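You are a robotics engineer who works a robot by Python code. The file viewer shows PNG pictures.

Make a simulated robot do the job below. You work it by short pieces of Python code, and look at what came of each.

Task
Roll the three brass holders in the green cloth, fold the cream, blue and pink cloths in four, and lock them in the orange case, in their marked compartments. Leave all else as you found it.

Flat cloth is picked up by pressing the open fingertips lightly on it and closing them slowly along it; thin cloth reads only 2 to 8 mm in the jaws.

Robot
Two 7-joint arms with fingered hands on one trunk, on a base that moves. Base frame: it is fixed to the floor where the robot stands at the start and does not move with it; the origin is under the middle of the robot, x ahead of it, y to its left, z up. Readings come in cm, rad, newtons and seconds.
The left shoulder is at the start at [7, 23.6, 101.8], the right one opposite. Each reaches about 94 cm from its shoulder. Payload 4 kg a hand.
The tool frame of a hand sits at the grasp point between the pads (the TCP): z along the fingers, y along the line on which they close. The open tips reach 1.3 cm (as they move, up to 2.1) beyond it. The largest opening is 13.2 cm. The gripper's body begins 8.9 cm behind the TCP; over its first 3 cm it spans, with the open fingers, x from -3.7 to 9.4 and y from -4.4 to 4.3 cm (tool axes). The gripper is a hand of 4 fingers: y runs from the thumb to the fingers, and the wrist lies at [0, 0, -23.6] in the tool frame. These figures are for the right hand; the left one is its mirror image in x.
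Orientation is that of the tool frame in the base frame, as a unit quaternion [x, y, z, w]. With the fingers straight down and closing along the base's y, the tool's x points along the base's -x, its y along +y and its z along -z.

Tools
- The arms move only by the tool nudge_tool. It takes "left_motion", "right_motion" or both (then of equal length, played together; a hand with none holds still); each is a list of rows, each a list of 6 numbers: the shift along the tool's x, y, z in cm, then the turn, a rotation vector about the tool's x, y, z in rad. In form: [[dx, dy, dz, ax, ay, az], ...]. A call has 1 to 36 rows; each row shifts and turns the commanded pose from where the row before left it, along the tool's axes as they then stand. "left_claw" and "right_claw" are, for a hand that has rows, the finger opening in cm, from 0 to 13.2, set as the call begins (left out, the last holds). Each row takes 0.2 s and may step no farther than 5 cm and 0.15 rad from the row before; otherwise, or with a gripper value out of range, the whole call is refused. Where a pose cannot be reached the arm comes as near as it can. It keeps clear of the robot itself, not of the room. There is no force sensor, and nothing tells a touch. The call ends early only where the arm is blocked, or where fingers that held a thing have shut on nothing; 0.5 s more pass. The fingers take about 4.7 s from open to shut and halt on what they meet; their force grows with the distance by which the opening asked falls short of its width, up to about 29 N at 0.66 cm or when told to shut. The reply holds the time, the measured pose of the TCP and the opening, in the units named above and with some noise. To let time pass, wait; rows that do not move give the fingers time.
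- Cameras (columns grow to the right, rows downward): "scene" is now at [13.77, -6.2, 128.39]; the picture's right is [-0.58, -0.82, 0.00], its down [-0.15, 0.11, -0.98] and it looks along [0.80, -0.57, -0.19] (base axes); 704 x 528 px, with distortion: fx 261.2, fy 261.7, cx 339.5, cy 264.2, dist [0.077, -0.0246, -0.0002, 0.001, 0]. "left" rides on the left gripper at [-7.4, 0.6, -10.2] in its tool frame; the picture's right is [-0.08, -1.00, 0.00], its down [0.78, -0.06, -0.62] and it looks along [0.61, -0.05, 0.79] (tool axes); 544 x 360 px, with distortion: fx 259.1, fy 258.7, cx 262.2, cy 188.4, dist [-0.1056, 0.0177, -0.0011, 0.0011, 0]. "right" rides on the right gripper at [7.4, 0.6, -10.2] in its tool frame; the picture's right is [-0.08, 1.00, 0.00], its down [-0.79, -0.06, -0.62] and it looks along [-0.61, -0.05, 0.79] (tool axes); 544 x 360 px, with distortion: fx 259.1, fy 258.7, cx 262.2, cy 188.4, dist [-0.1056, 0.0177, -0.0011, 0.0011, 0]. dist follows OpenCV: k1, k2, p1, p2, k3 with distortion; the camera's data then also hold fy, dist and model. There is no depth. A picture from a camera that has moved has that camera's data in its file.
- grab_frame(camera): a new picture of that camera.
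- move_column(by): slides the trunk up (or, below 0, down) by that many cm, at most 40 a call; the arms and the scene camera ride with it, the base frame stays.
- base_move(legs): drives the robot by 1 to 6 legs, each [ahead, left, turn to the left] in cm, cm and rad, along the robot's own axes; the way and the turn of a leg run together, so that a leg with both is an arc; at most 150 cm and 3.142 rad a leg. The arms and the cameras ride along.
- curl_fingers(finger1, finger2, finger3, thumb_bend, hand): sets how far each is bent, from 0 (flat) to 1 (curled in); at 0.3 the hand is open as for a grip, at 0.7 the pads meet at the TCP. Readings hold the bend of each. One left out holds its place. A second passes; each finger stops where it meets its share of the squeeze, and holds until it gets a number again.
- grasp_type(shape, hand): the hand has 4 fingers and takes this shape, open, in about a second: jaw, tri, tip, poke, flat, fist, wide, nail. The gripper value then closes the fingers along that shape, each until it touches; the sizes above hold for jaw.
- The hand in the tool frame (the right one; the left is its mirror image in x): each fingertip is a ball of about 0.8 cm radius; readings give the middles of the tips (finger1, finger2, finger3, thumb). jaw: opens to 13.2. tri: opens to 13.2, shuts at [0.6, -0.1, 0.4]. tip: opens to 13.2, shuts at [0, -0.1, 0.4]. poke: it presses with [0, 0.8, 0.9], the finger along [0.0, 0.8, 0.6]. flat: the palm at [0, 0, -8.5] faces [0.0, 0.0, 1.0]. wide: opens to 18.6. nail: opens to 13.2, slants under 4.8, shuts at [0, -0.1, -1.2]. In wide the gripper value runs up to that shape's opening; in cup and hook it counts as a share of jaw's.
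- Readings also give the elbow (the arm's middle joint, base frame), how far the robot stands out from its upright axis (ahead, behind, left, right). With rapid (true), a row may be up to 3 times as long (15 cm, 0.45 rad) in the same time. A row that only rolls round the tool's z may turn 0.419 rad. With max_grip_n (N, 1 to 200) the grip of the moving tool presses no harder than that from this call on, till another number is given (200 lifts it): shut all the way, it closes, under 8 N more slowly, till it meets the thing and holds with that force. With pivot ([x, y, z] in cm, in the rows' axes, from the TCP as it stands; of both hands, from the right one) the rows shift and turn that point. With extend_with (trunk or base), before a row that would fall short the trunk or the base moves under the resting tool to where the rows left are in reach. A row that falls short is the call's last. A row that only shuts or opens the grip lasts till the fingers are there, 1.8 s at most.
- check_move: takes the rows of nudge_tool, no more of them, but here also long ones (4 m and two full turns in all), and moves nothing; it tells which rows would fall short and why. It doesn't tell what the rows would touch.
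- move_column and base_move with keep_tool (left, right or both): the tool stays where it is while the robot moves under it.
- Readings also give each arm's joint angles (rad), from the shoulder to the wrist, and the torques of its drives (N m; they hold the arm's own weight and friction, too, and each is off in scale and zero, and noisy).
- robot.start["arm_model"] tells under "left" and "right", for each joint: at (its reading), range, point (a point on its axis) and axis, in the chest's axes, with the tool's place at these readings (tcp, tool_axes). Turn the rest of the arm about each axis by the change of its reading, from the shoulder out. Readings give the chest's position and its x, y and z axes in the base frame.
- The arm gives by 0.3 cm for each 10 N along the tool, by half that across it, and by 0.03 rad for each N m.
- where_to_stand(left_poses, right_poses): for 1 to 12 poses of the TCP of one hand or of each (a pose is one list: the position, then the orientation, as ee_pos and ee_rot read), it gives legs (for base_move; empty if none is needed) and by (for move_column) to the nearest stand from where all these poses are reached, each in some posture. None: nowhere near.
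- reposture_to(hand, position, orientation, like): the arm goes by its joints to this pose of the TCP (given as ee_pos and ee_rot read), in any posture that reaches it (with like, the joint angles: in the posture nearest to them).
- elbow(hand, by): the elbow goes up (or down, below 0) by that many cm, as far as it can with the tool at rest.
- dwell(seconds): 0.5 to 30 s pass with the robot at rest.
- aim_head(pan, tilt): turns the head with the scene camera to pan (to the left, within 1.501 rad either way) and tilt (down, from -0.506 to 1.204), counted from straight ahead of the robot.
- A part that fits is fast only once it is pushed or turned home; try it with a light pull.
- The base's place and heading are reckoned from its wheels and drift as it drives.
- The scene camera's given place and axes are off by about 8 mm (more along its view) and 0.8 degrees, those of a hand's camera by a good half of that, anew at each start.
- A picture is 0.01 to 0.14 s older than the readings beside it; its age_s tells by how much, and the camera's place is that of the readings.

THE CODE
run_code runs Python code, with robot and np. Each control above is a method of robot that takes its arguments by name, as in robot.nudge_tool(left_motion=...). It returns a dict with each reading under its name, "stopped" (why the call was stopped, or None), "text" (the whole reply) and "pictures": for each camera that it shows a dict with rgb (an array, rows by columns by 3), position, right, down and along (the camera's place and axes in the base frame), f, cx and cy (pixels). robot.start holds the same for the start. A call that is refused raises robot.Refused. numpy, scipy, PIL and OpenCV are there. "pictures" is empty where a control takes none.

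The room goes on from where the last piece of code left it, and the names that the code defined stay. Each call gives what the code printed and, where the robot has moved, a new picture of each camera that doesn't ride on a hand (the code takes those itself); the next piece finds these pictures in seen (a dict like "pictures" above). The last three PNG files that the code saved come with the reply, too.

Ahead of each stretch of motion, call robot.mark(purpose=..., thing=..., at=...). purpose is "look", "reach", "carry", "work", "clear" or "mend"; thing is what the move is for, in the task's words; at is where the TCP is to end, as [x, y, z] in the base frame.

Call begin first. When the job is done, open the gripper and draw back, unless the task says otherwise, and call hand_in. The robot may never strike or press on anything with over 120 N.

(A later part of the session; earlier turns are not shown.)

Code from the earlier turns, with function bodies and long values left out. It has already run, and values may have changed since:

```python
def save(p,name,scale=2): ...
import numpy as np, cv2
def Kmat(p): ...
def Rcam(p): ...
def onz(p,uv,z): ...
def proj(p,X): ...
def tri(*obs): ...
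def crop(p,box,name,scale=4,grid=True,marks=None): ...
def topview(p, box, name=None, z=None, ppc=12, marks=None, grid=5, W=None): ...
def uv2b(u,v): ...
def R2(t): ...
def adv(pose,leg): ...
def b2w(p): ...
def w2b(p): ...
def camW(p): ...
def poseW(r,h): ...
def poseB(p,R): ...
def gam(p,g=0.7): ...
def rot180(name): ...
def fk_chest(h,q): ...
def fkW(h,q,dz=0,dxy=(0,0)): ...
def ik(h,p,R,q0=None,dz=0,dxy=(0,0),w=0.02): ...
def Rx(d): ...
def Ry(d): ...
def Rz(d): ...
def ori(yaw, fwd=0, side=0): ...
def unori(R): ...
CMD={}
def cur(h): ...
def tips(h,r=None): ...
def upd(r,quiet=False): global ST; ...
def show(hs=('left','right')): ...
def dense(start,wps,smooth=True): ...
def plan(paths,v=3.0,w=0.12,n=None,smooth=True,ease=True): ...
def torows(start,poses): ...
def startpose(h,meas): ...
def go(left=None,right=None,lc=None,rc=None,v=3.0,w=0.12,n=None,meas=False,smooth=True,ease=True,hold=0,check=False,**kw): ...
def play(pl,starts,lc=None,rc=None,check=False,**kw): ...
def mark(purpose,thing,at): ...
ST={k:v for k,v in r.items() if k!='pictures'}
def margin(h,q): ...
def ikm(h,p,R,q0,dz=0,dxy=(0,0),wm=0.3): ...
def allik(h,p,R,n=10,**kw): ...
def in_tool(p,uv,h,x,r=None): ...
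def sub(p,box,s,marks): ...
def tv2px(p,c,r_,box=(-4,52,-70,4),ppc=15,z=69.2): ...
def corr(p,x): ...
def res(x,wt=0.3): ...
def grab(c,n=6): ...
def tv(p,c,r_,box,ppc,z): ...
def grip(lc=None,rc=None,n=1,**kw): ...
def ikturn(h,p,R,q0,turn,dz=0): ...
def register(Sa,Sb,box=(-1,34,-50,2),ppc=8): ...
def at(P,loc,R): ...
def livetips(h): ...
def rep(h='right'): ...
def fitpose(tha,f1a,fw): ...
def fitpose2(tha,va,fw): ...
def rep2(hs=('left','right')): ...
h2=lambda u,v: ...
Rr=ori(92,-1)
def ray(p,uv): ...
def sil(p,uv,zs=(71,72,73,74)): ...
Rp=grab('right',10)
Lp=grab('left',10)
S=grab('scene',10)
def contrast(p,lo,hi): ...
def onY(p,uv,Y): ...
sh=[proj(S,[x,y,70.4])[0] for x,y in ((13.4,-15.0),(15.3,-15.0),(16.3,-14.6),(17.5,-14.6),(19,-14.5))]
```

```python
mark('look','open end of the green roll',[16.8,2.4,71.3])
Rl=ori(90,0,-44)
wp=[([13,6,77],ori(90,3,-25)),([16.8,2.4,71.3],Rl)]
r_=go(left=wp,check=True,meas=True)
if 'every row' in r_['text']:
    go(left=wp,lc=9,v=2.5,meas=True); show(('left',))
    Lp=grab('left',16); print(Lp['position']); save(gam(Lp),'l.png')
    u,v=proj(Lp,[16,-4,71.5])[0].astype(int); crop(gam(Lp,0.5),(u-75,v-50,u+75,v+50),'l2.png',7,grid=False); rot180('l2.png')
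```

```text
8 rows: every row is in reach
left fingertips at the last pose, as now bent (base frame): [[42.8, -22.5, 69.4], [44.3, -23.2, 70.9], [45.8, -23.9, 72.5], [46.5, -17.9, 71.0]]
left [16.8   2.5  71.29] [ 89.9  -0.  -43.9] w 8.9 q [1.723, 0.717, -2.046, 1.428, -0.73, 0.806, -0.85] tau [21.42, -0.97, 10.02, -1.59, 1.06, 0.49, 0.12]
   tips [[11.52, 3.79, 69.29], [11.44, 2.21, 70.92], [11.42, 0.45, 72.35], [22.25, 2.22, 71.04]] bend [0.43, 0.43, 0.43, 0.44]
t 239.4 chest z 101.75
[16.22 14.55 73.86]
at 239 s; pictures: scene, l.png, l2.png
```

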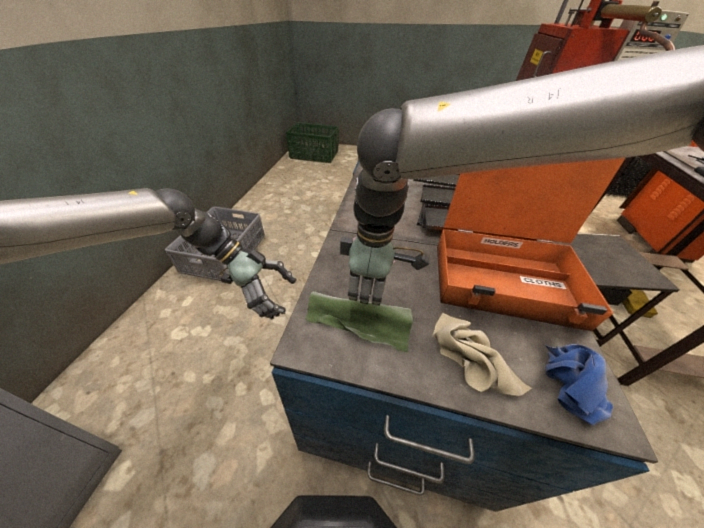

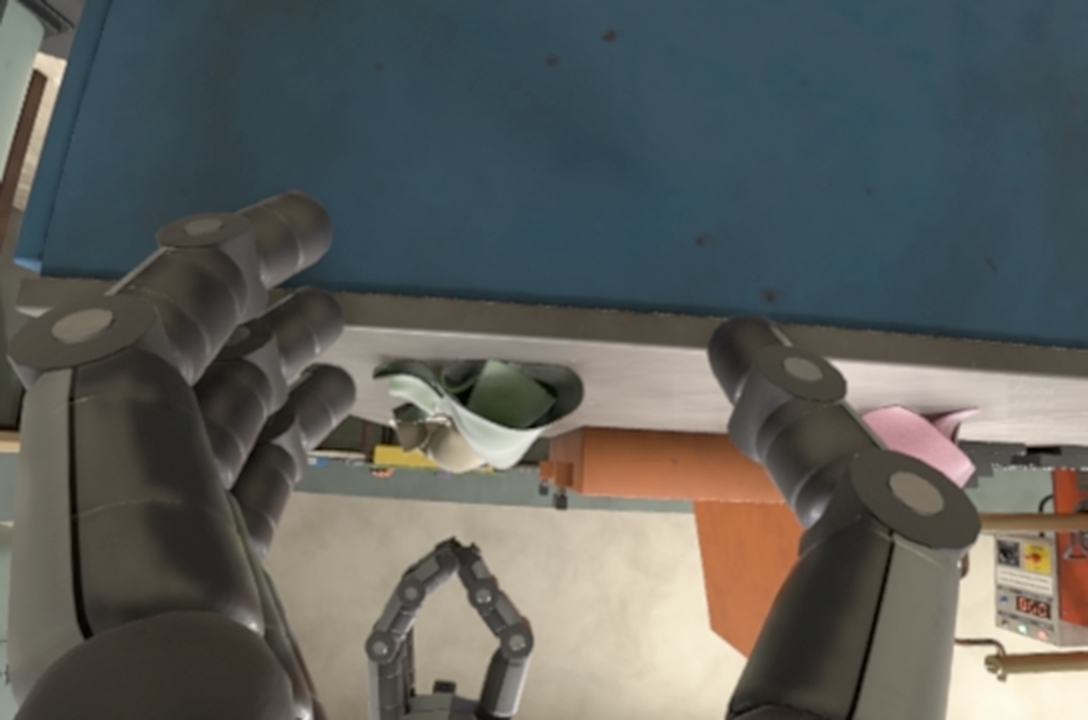

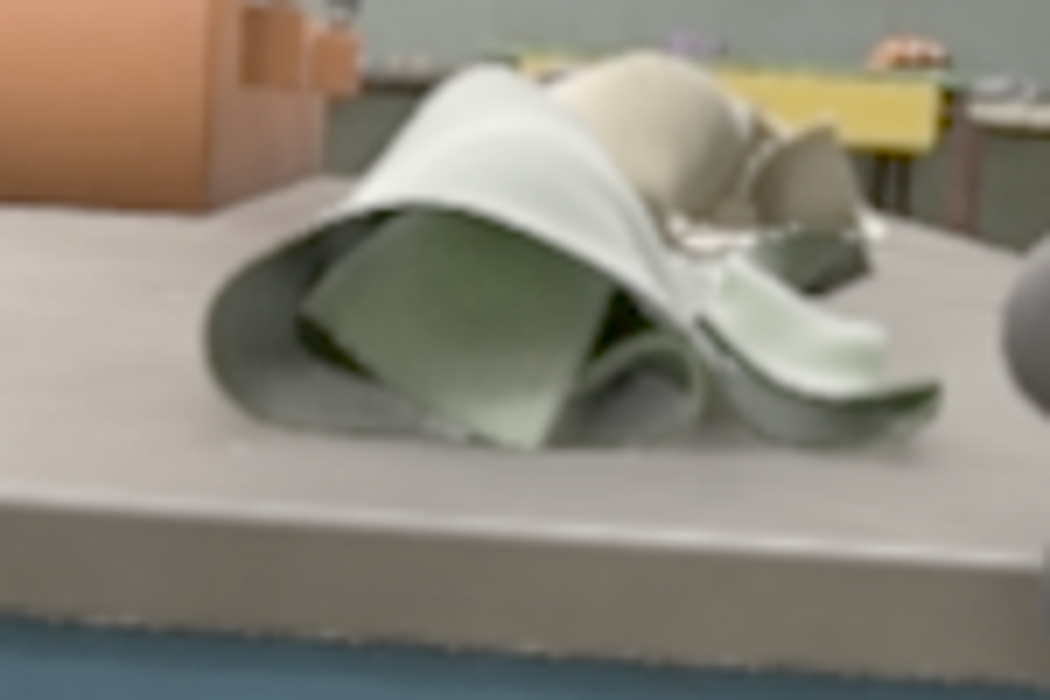

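```python
mark('reach','ends of the green roll',[17,-16,74])
upd(robot.grasp_type(shape='tri',hand='right')); upd(robot.grasp_type(shape='tri',hand='left'))
for h in ('left','right'): print(h,ST[h+'_fingertips'],ST[h+'_bend'],ST[h+'_grip_width'])
CMD['right']=(np.array([14.14,-17.97,80.1]),ori(90,0))
S=grab('scene',10); topview(contrast(S,10,130),(5,24,-32,0),'t.png',z=70.8,ppc=30)
Rp=grab('right',10); save(gam(Rp),'r.png')
```

```text
left [[-2.27, 7.43, 0.53], [-0.01, 7.37, 0.47], [2.31, 10.06, -1.12], [-0.07, -7.41, 0.41]] [0.3, 0.3, 0.02, 0.31] 13.12
right [[2.25, 7.41, 0.44], [0.01, 7.31, 0.53], [-2.24, 10.33, -1.17], [-0.07, -7.66, 0.28]] [0.3, 0.3, 0.0, 0.3] 13.12
at 241 s; pictures: scene, t.png, r.png
```

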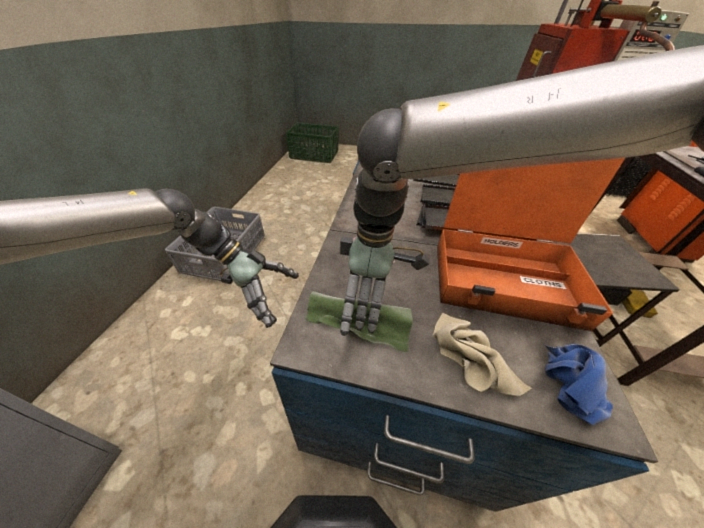

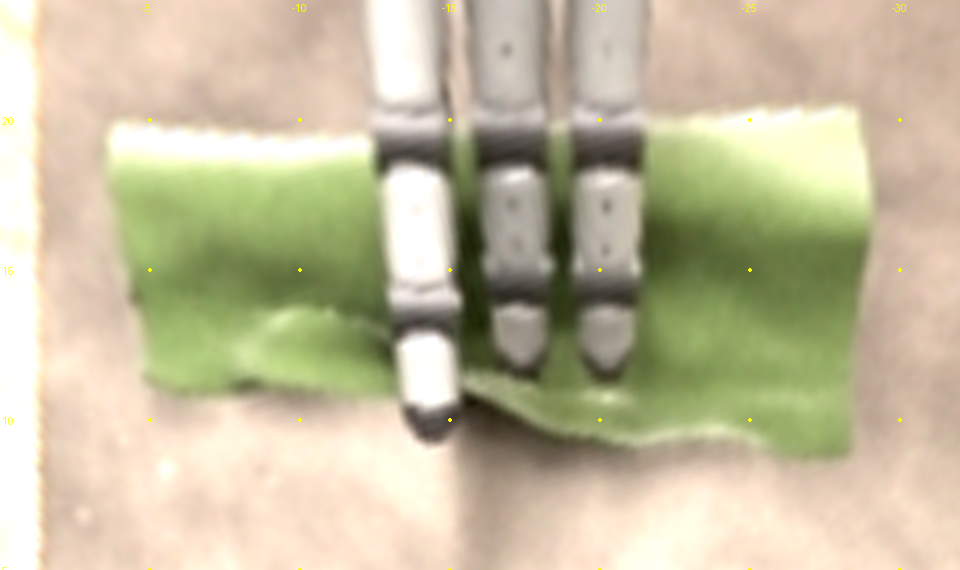

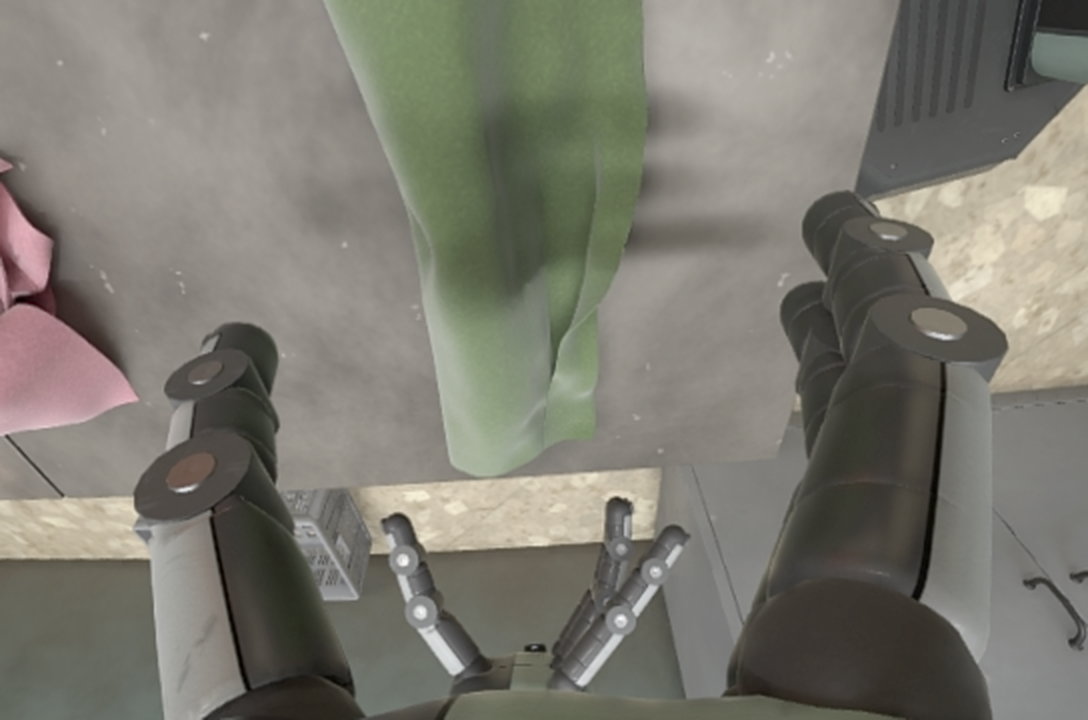

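```python
mark('work','turn out the doubled tail of the green roll',[5,-5.5,73])
Rl=ori(90,-5); Rr=ori(90,-1.5)
go(left=[([15,2,77],ori(90,0,-28)),([10.5,-8,78.5],ori(90,-3,-8)),([8.2,-16.8,75.5],Rl,1.6),([8.2,-17.2,72.1],Rl,0.9)],
   right=[([15,-22,80.5],Rr),([16.6,-27,80],Rr),([17,-28.5,79],Rr),([17,-28.5,78.5],Rr)],lc=6.4,rc=6.4,v=2.0); rep2(('left',))
go(left=[([7.8,-13,72.1],Rl),([6.7,-9,72.2],Rl),([4.6,-6,72.5],Rl),([4,-5.7,74.5],Rl)],right=[([17,-28,78],Rr),([17,-27.5,77.3],Rr),([17,-27,76.7],Rr),([17,-26.7,76.3],Rr)],v=1.1); rep2()
Lp=grab('left'); Rp=grab('right'); save(gam(Lp),'l.png'); save(gam(Rp),'r.png')
S=grab('scene'); crop(gam(S),(270,250,430,390),'s.png',6)
```

```text
left cmd z 72.10 meas [  8.26 -17.21  72.06] [90.1 -5.2  0.2] w 6.43 tau [20.45, 2.96, 7.8, -2.95, -0.02, 0.29, 0.04] tips z [71.86 71.9  73.92 71.39]
left cmd z 74.50 meas [ 3.98 -5.72 74.46] [90.  -4.9  0.1] w 6.43 tau [17.43, -0.25, 8.34, -3.09, 0.0, 0.28, 0.03] tips z [74.24 74.28 76.28 73.81]
right cmd z 76.30 meas [ 16.94 -26.75  76.32] [89.9 -1.6  0.3] w 6.37 tau [19.07, -1.19, 7.6, -2.71, -0.01, 0.02, -0.11] tips z [75.98 75.95 77.88 75.96]
at 249 s; pictures: scene, l.png, r.png, s.png
```

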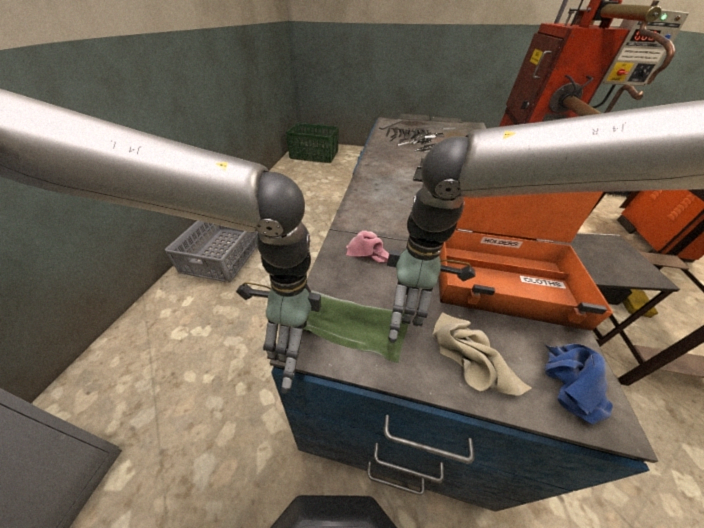

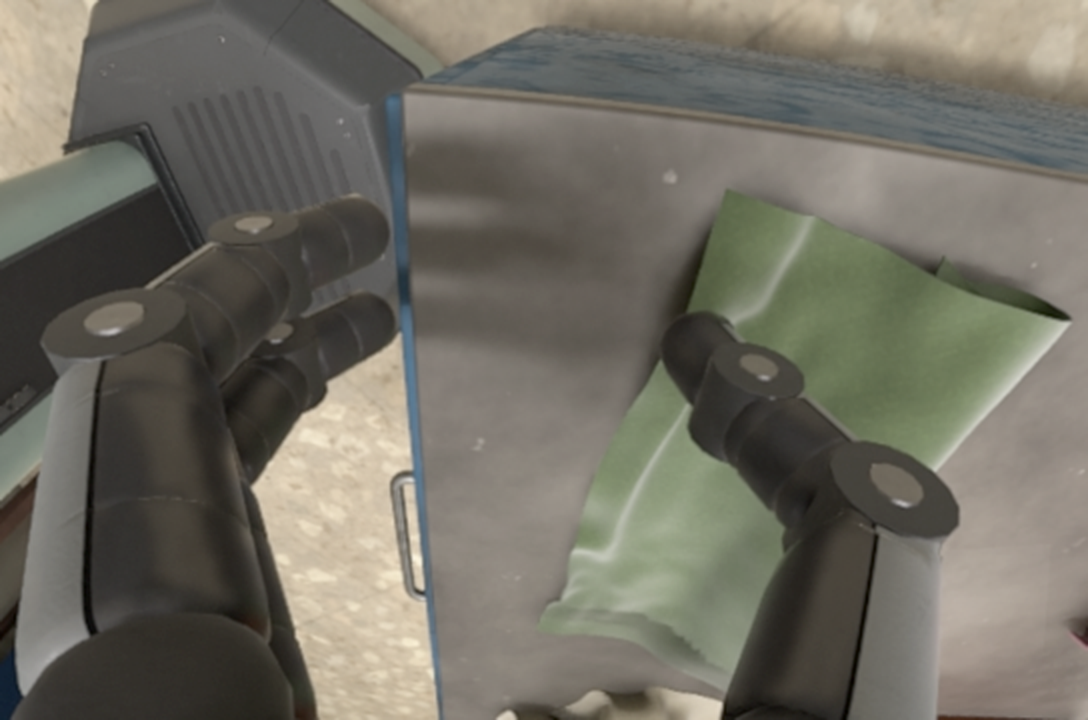

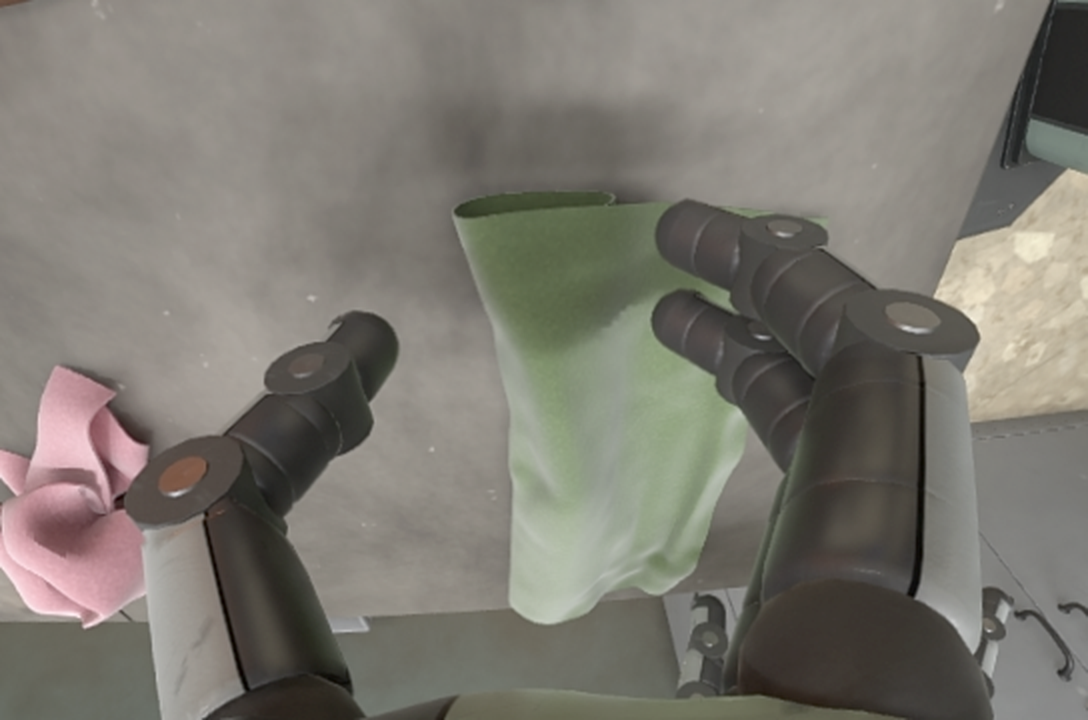

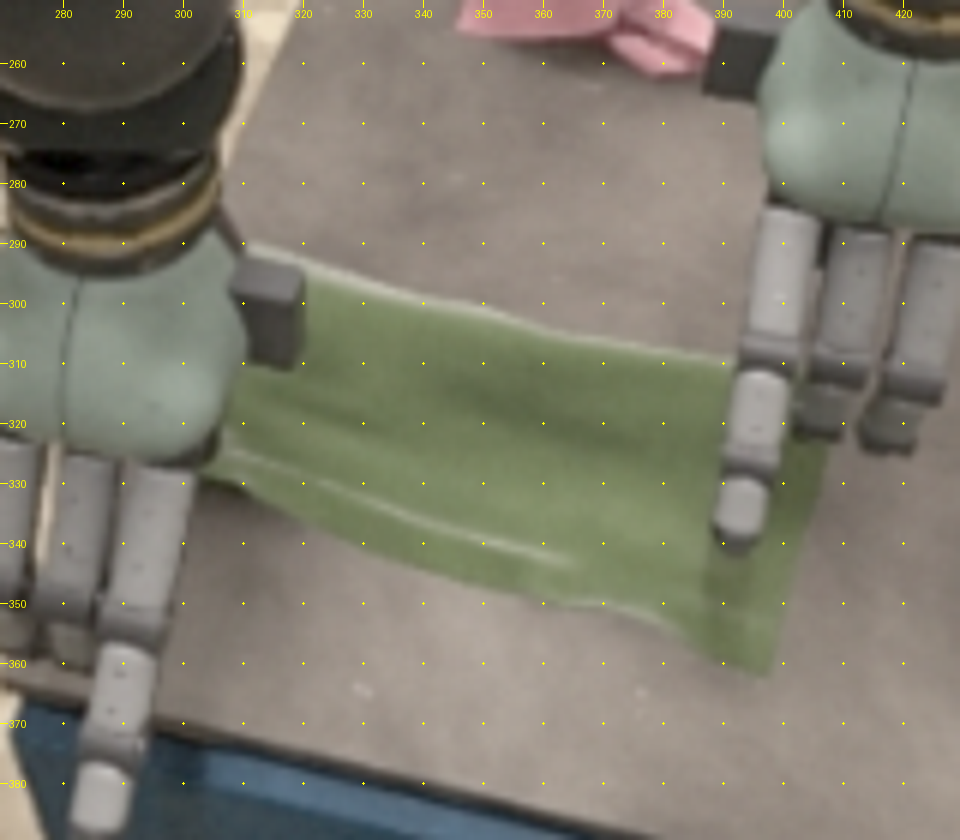

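```python
Rp=grab('right',10); Lp=grab('left',10); S=grab('scene',10)
print('R end',[onz(Rp,h2(*u),z).round(1).tolist() for u,z in [((454,213),70.7),((614,198),70.6),((530,192),70.0),((828,220),70.1)]])
print('L end',[onz(Lp,h2(*u),z).round(1).tolist() for u,z in [((1070,320),70.7),((944,258),70.3),((727,190),70.1),((1000,285),70.0)]])
topview(contrast(S,10,130),(3,24,-32,0),'t.png',z=71.3,ppc=30)
topview(contrast(Rp,30,170),(3,24,-32,0),'t2.png',z=71.3,ppc=30)
topview(contrast(Lp,30,170),(3,24,-32,0),'t3.png',z=71.3,ppc=30)
```

```text
R end [[18.9, -28.2, 70.7], [13.8, -28.2, 70.6], [16.4, -28.4, 70.0], [6.2, -26.7, 70.1]]
L end [[20.6, -4.8, 70.7], [15.8, -3.6, 70.3], [8.9, -2.7, 70.1], [18.3, -4.3, 70.0]]
at 249 s; pictures: t.png, t2.png, t3.png
```

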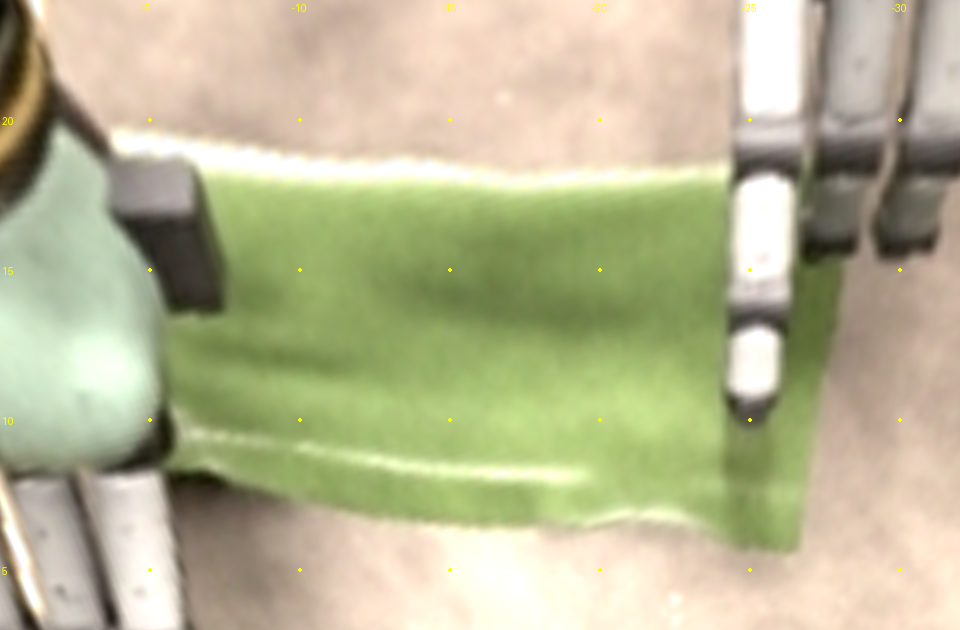

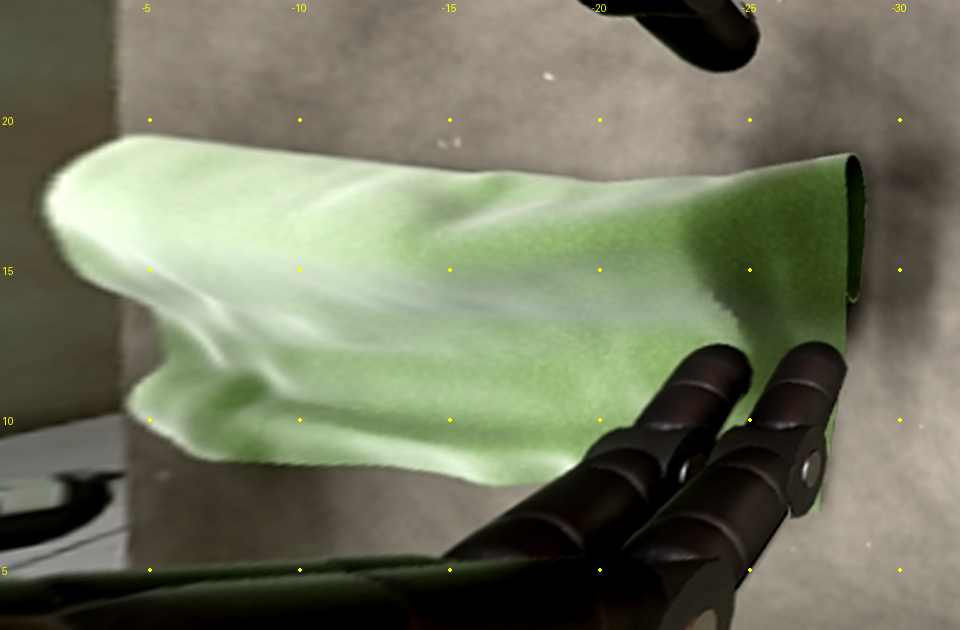

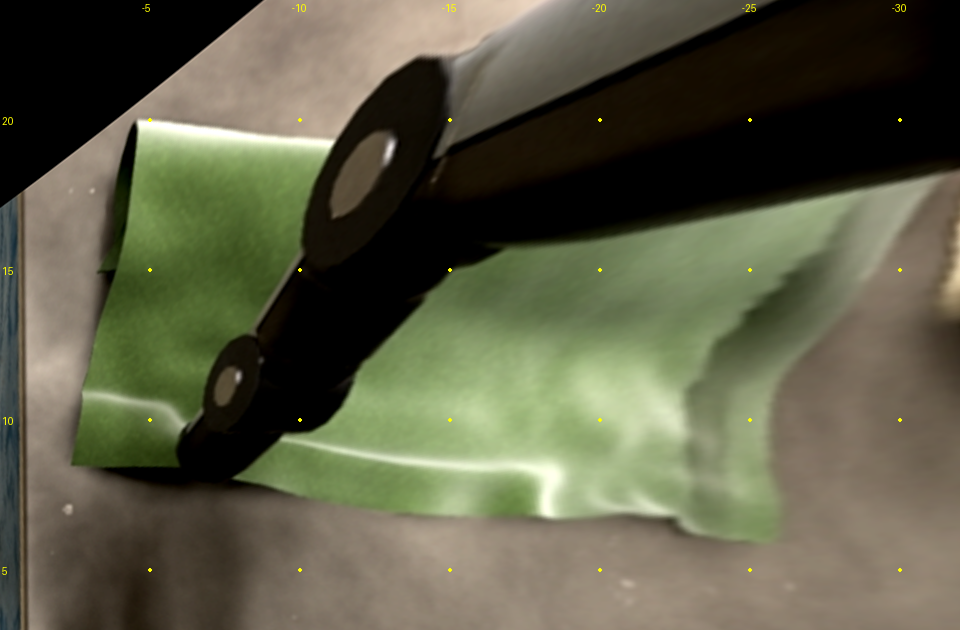

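```python
mark('reach','ends of the green roll',[16.7,-16.3,71.3])
Rl=ori(88,-3.5); Rr=ori(88,-2.5)
go(left=[([10,-6,76.3],Rl),([16,-6.2,75.8],Rl),([17.1,-6.2,73.5],Rl,1.0),([17.1,-6.2,71.45],Rl,0.7)],
   right=[([16.7,-26.6,76],Rr),([16.4,-26.5,75.2],Rr),([16.3,-26.5,73.3],Rr,1.0),([16.3,-26.5,71.2],Rr,0.7)],v=2.0); rep2()
Lp=grab('left'); Rp=grab('right'); save(gam(Lp),'l.png'); save(gam(Rp),'r.png')
```

```text
left cmd z 71.45 meas [17.2  -6.19 71.69] [88.  -3.2  0.1] w 6.4 tau [19.82, 1.66, 6.21, -2.58, 0.09, 0.16, 0.06] tips z [71.34 71.39 73.21 71.17]
right cmd z 71.20 meas [ 16.26 -26.6   71.27] [87.9 -2.5  0.2] w 6.37 tau [17.76, -0.73, 7.22, -1.38, 0.24, 0.22, -0.07] tips z [70.99 70.97 72.99 70.85]
at 252 s; pictures: scene, l.png, r.png
```

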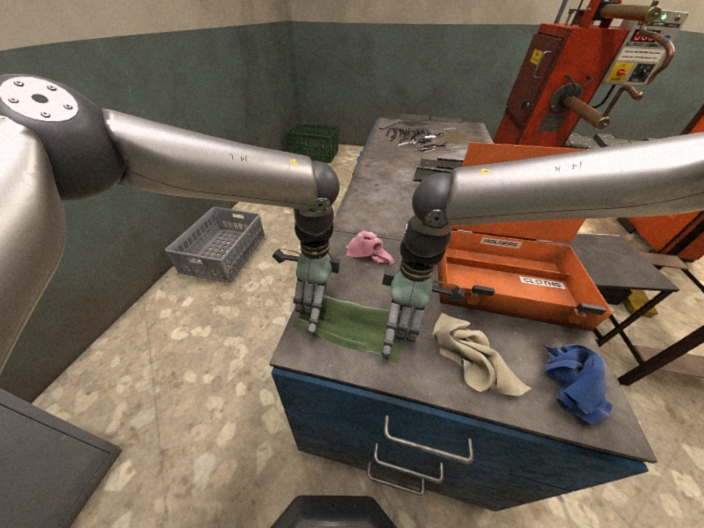

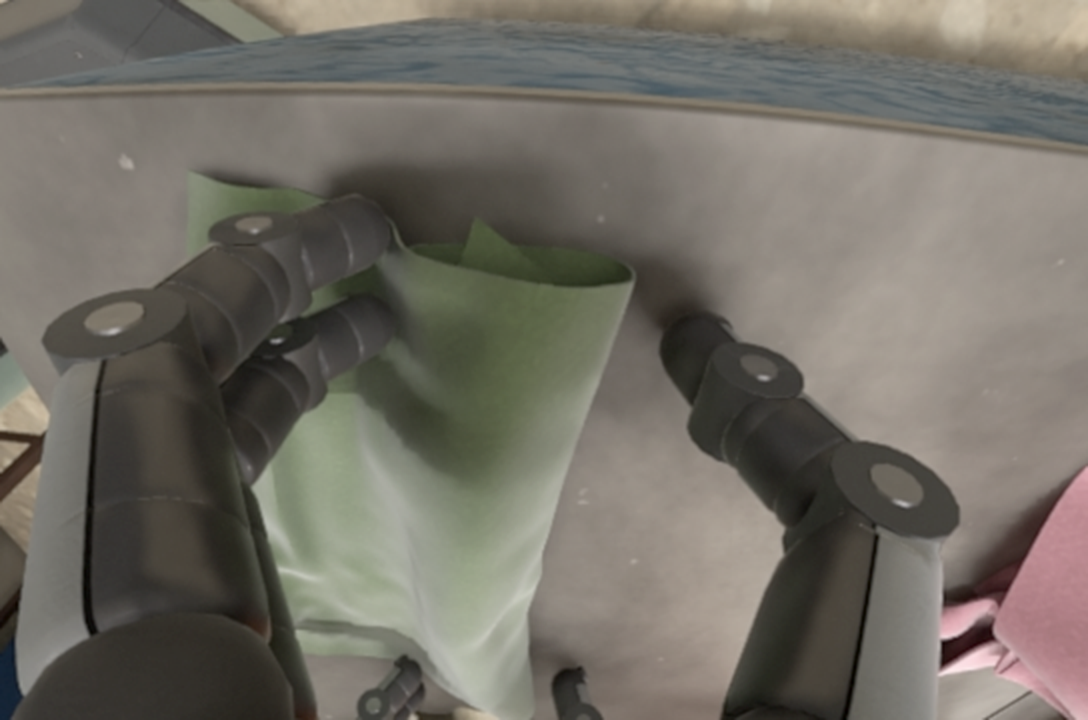

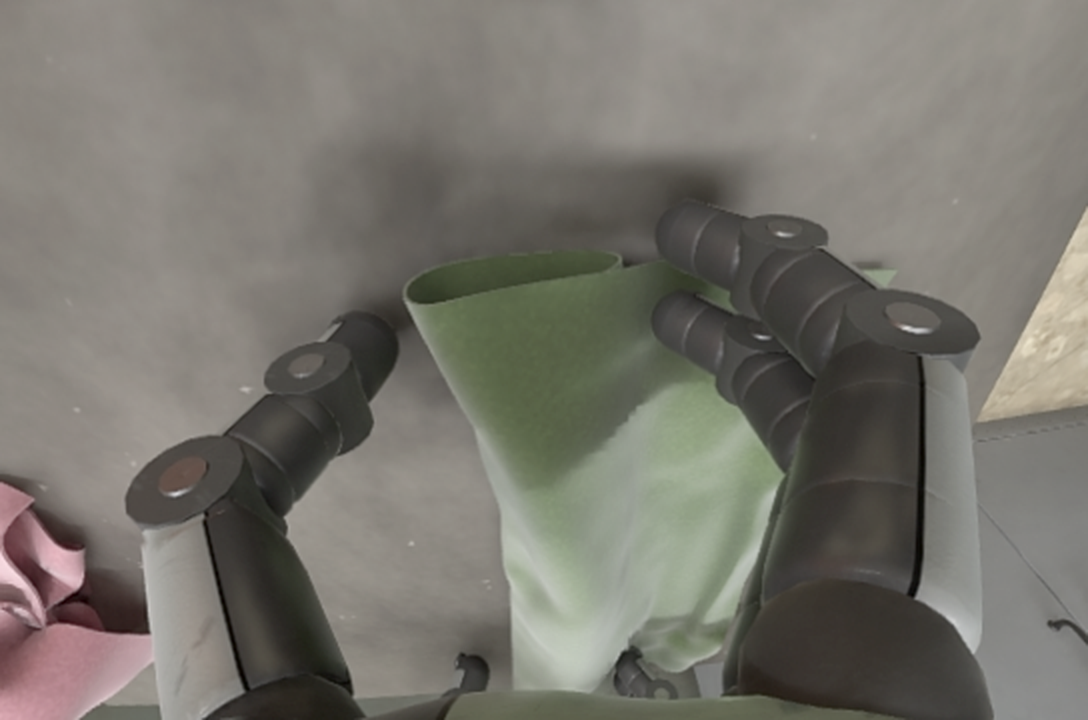

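```python
print([onz(Rp,h2(478,432),z).round(1).tolist() for z in (70.7,71.5,72.5)])
print('outer edge',[onz(Rp,h2(520,285),z).round(1).tolist() for z in (71,72,72.5)],'bottom edge',onz(Rp,h2(520,253),70).round(1))
crop(contrast(Rp,30,190),(190,110,400,360),'r.png',4)
S=grab('scene',10); crop(contrast(S,10,130),(290,270,430,380),'s.png',7)
```

```text
[[18.0, -23.3, 70.7], [17.9, -24.0, 71.5], [17.7, -25.0, 72.5]]
outer edge [[16.2, -28.1, 71.0], [16.2, -28.6, 72.0], [16.2, -28.9, 72.5]] bottom edge [ 16.1 -28.4  70. ]
at 252 s; pictures: r.png, s.png
```

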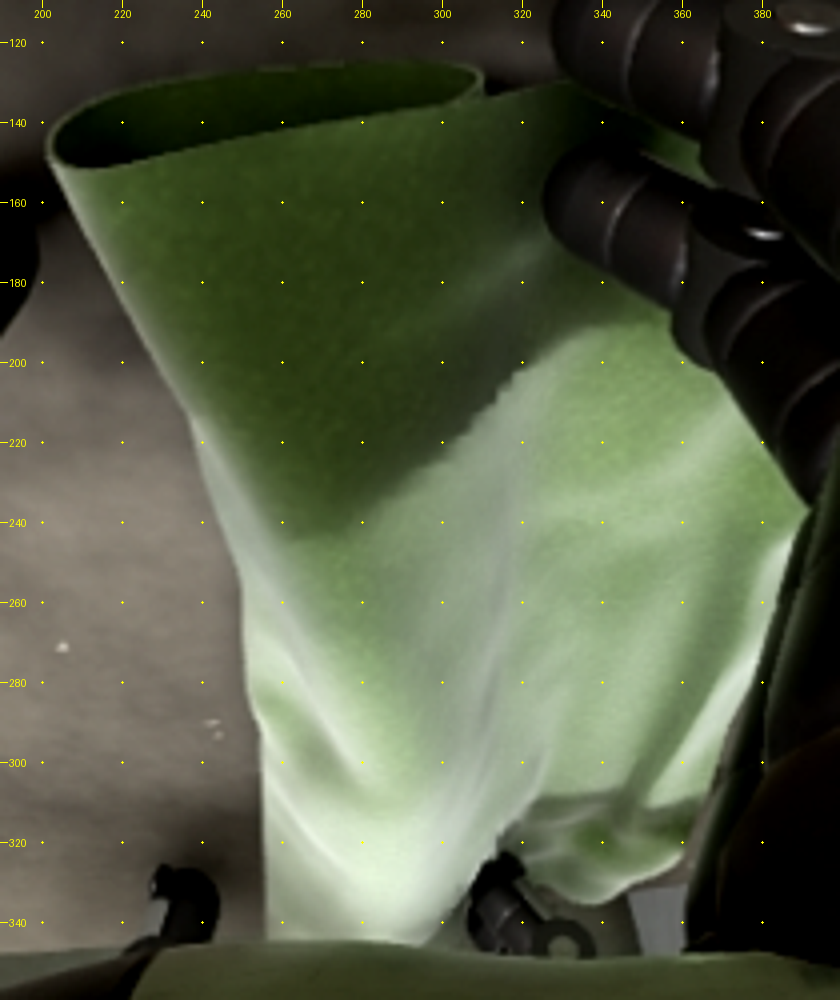

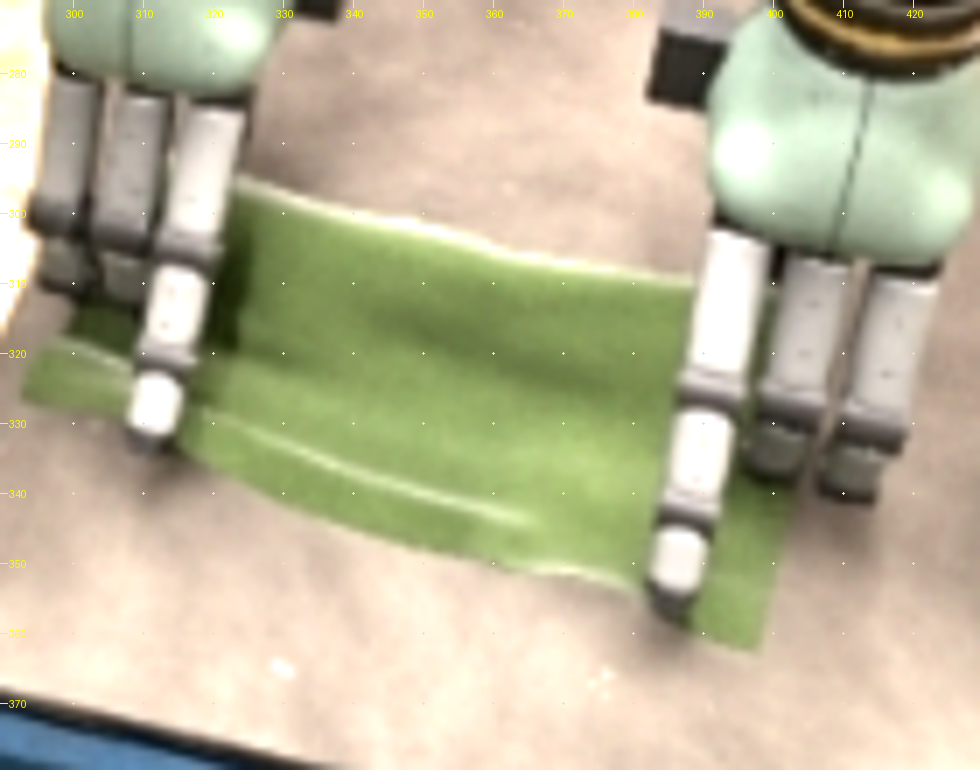

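```python
mark('work','pinch the ends of the green roll',[16.6,-16.2,71.3])
Rr=ori(88,-2)
go(left=[([17.0,-6.3,71.42],Rl,0.1),([16.9,-6.3,71.42],Rl,0.011)],right=[([16.3,-26.1,71.08],Rr,0.14),([16.2,-26.1,71.08],Rr,0.011)],lc=0,rc=0,ease=False,smooth=False,hold=3,max_grip_n=200); show()
Lp=grab('left'); Rp=grab('right'); save(gam(Lp),'l.png'); save(gam(Rp),'r.png')
S=grab('scene',6); crop(contrast(S,10,130),(290,270,430,380),'s.png',7)
print(livetips('left').round(2),livetips('right').round(2))
```

```text
left [17.15 -6.27 71.74] [88.  -2.9  0. ] w 0.0 q [1.957, 0.127, -2.155, 1.461, -1.103, 0.478, -0.52] tau [18.81, 0.98, 5.6, -1.61, -0.45, 0.51, 0.05]
   tips [[17.21, -3.99, 71.14], [16.79, -6.2, 71.15], [7.17, -8.2, 73.15], [18.83, -6.27, 71.29]] bend [0.73, 0.72, 0.03, 0.67]
right [ 16.35 -26.12  71.36] [87.8 -1.8  0.2] w 0.0 q [1.997, 0.476, -2.142, 1.84, -1.117, 0.297, 0.017] tau [15.14, -1.61, 5.39, -0.11, -0.06, 0.73, -0.03]
   tips [[16.23, -28.44, 70.84], [16.1, -26.09, 70.75], [6.38, -23.45, 72.95], [18.06, -26.17, 70.87]] bend [0.73, 0.72, 0.02, 0.66]
t 255.8 chest z 101.86
[[16.98 -3.94 70.8 ]
 [16.47 -6.24 70.8 ]
 [ 6.97 -8.25 73.  ]
 [18.48 -6.34 70.8 ]] [[ 16.11 -28.48  70.5 ]
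 [ 15.87 -26.18  70.3 ]
 [  6.15 -23.48  72.6 ]
 [ 17.74 -26.23  70.5 ]]
at 256 s; pictures: scene, l.png, r.png, s.png
```

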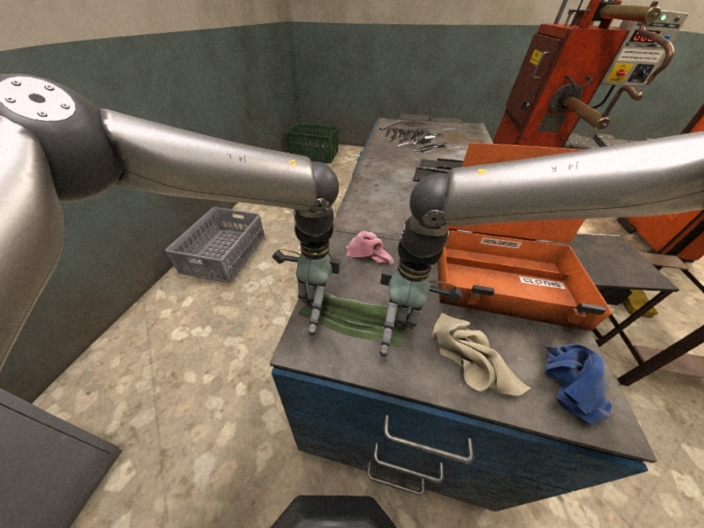

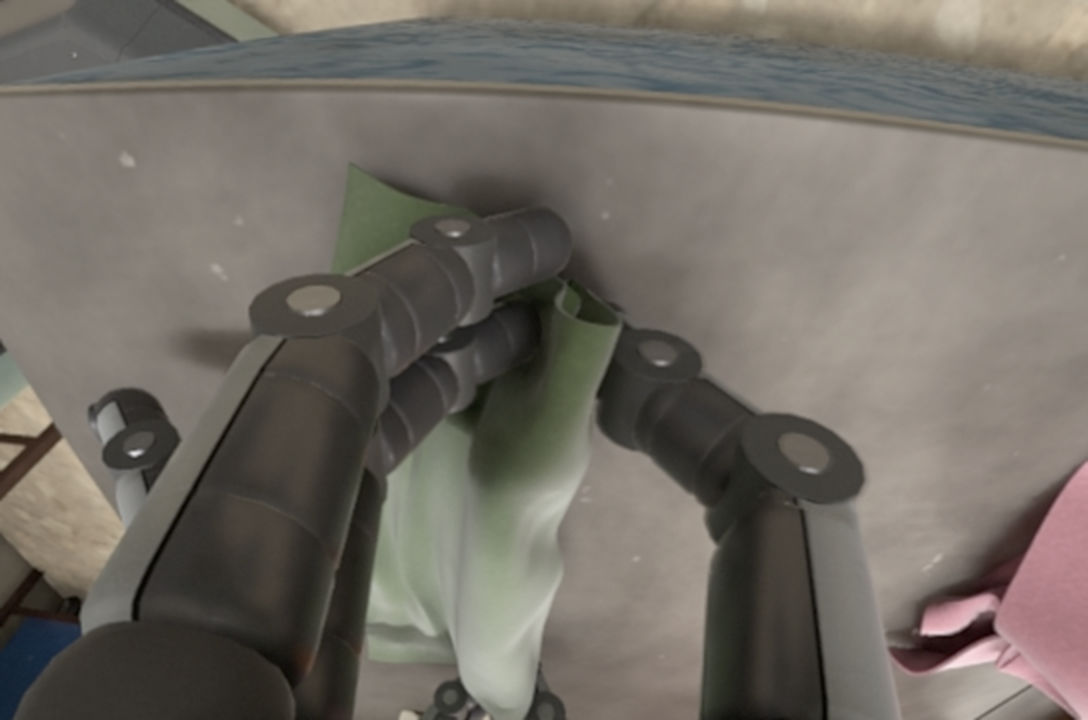

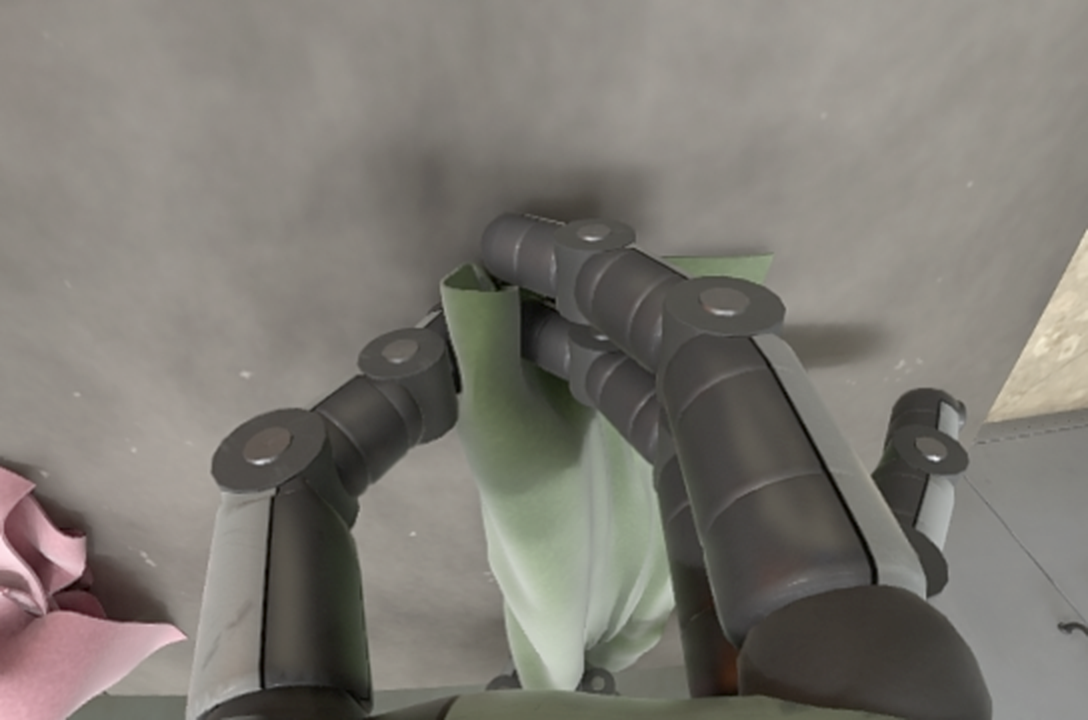

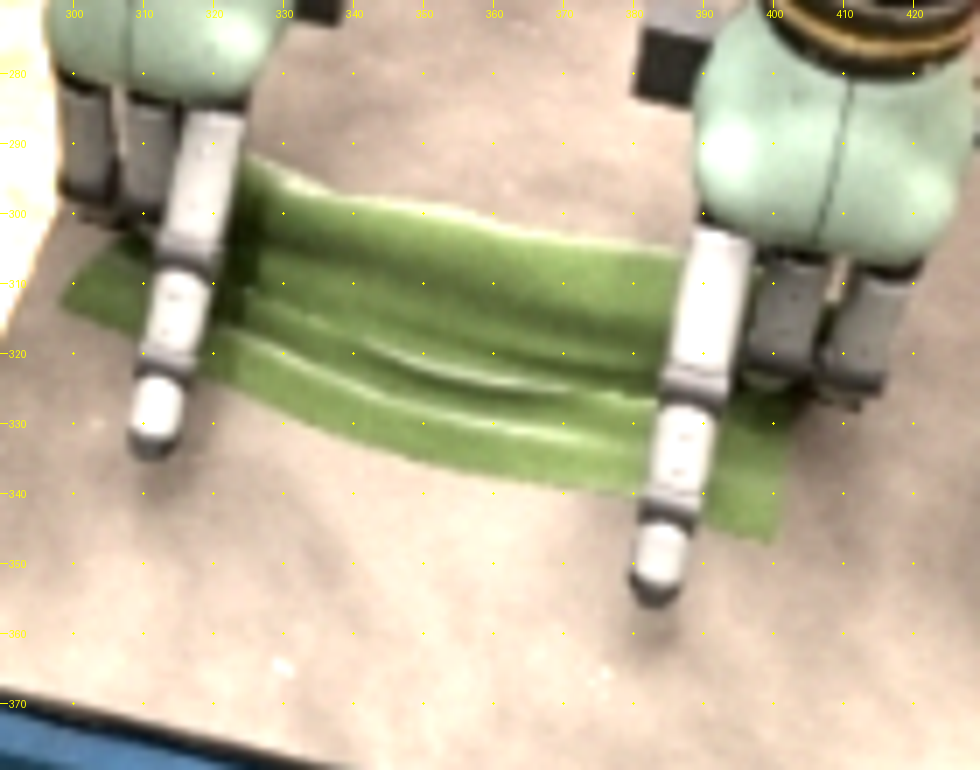

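```python
mark('work','lift the green roll to turn its tail under',[16.5,-16.2,79])
go(left=[([16.8,-6.6,74.4],Rl)],right=[([16.2,-25.8,74.1],Rr)],v=0.6); show()
Lp=grab('left'); Rp=grab('right'); save(gam(Lp),'l.png'); save(gam(Rp),'r.png')
S=grab('scene',6); crop(contrast(S,10,130),(290,260,430,370),'s.png',7)
```

```text
left [16.85 -6.63 74.42] [87.9 -3.4  0. ] w 0.0 q [2.019, 0.122, -2.155, 1.478, -1.117, 0.538, -0.508] tau [22.36, 1.75, 7.8, -4.62, -0.23, 0.17, -0.07]
   tips [[18.9, -4.38, 74.91], [15.77, -6.61, 73.53], [8.37, -8.57, 74.72], [17.29, -6.72, 74.42]] bend [0.83, 0.67, 0.18, 0.7]
right [ 16.16 -25.9   74.06] [87.8 -2.2  0.2] w 0.0 q [2.058, 0.471, -2.129, 1.848, -1.141, 0.363, 0.024] tau [19.65, -1.27, 7.55, -2.52, -0.12, 0.09, -0.1]
   tips [[18.09, -28.31, 74.61], [15.18, -25.81, 73.36], [8.45, -23.29, 74.0], [16.83, -25.89, 73.89]] bend [0.83, 0.68, 0.27, 0.7]
t 257.7 chest z 101.7
at 260 s; pictures: scene, l.png, r.png, s.png
```

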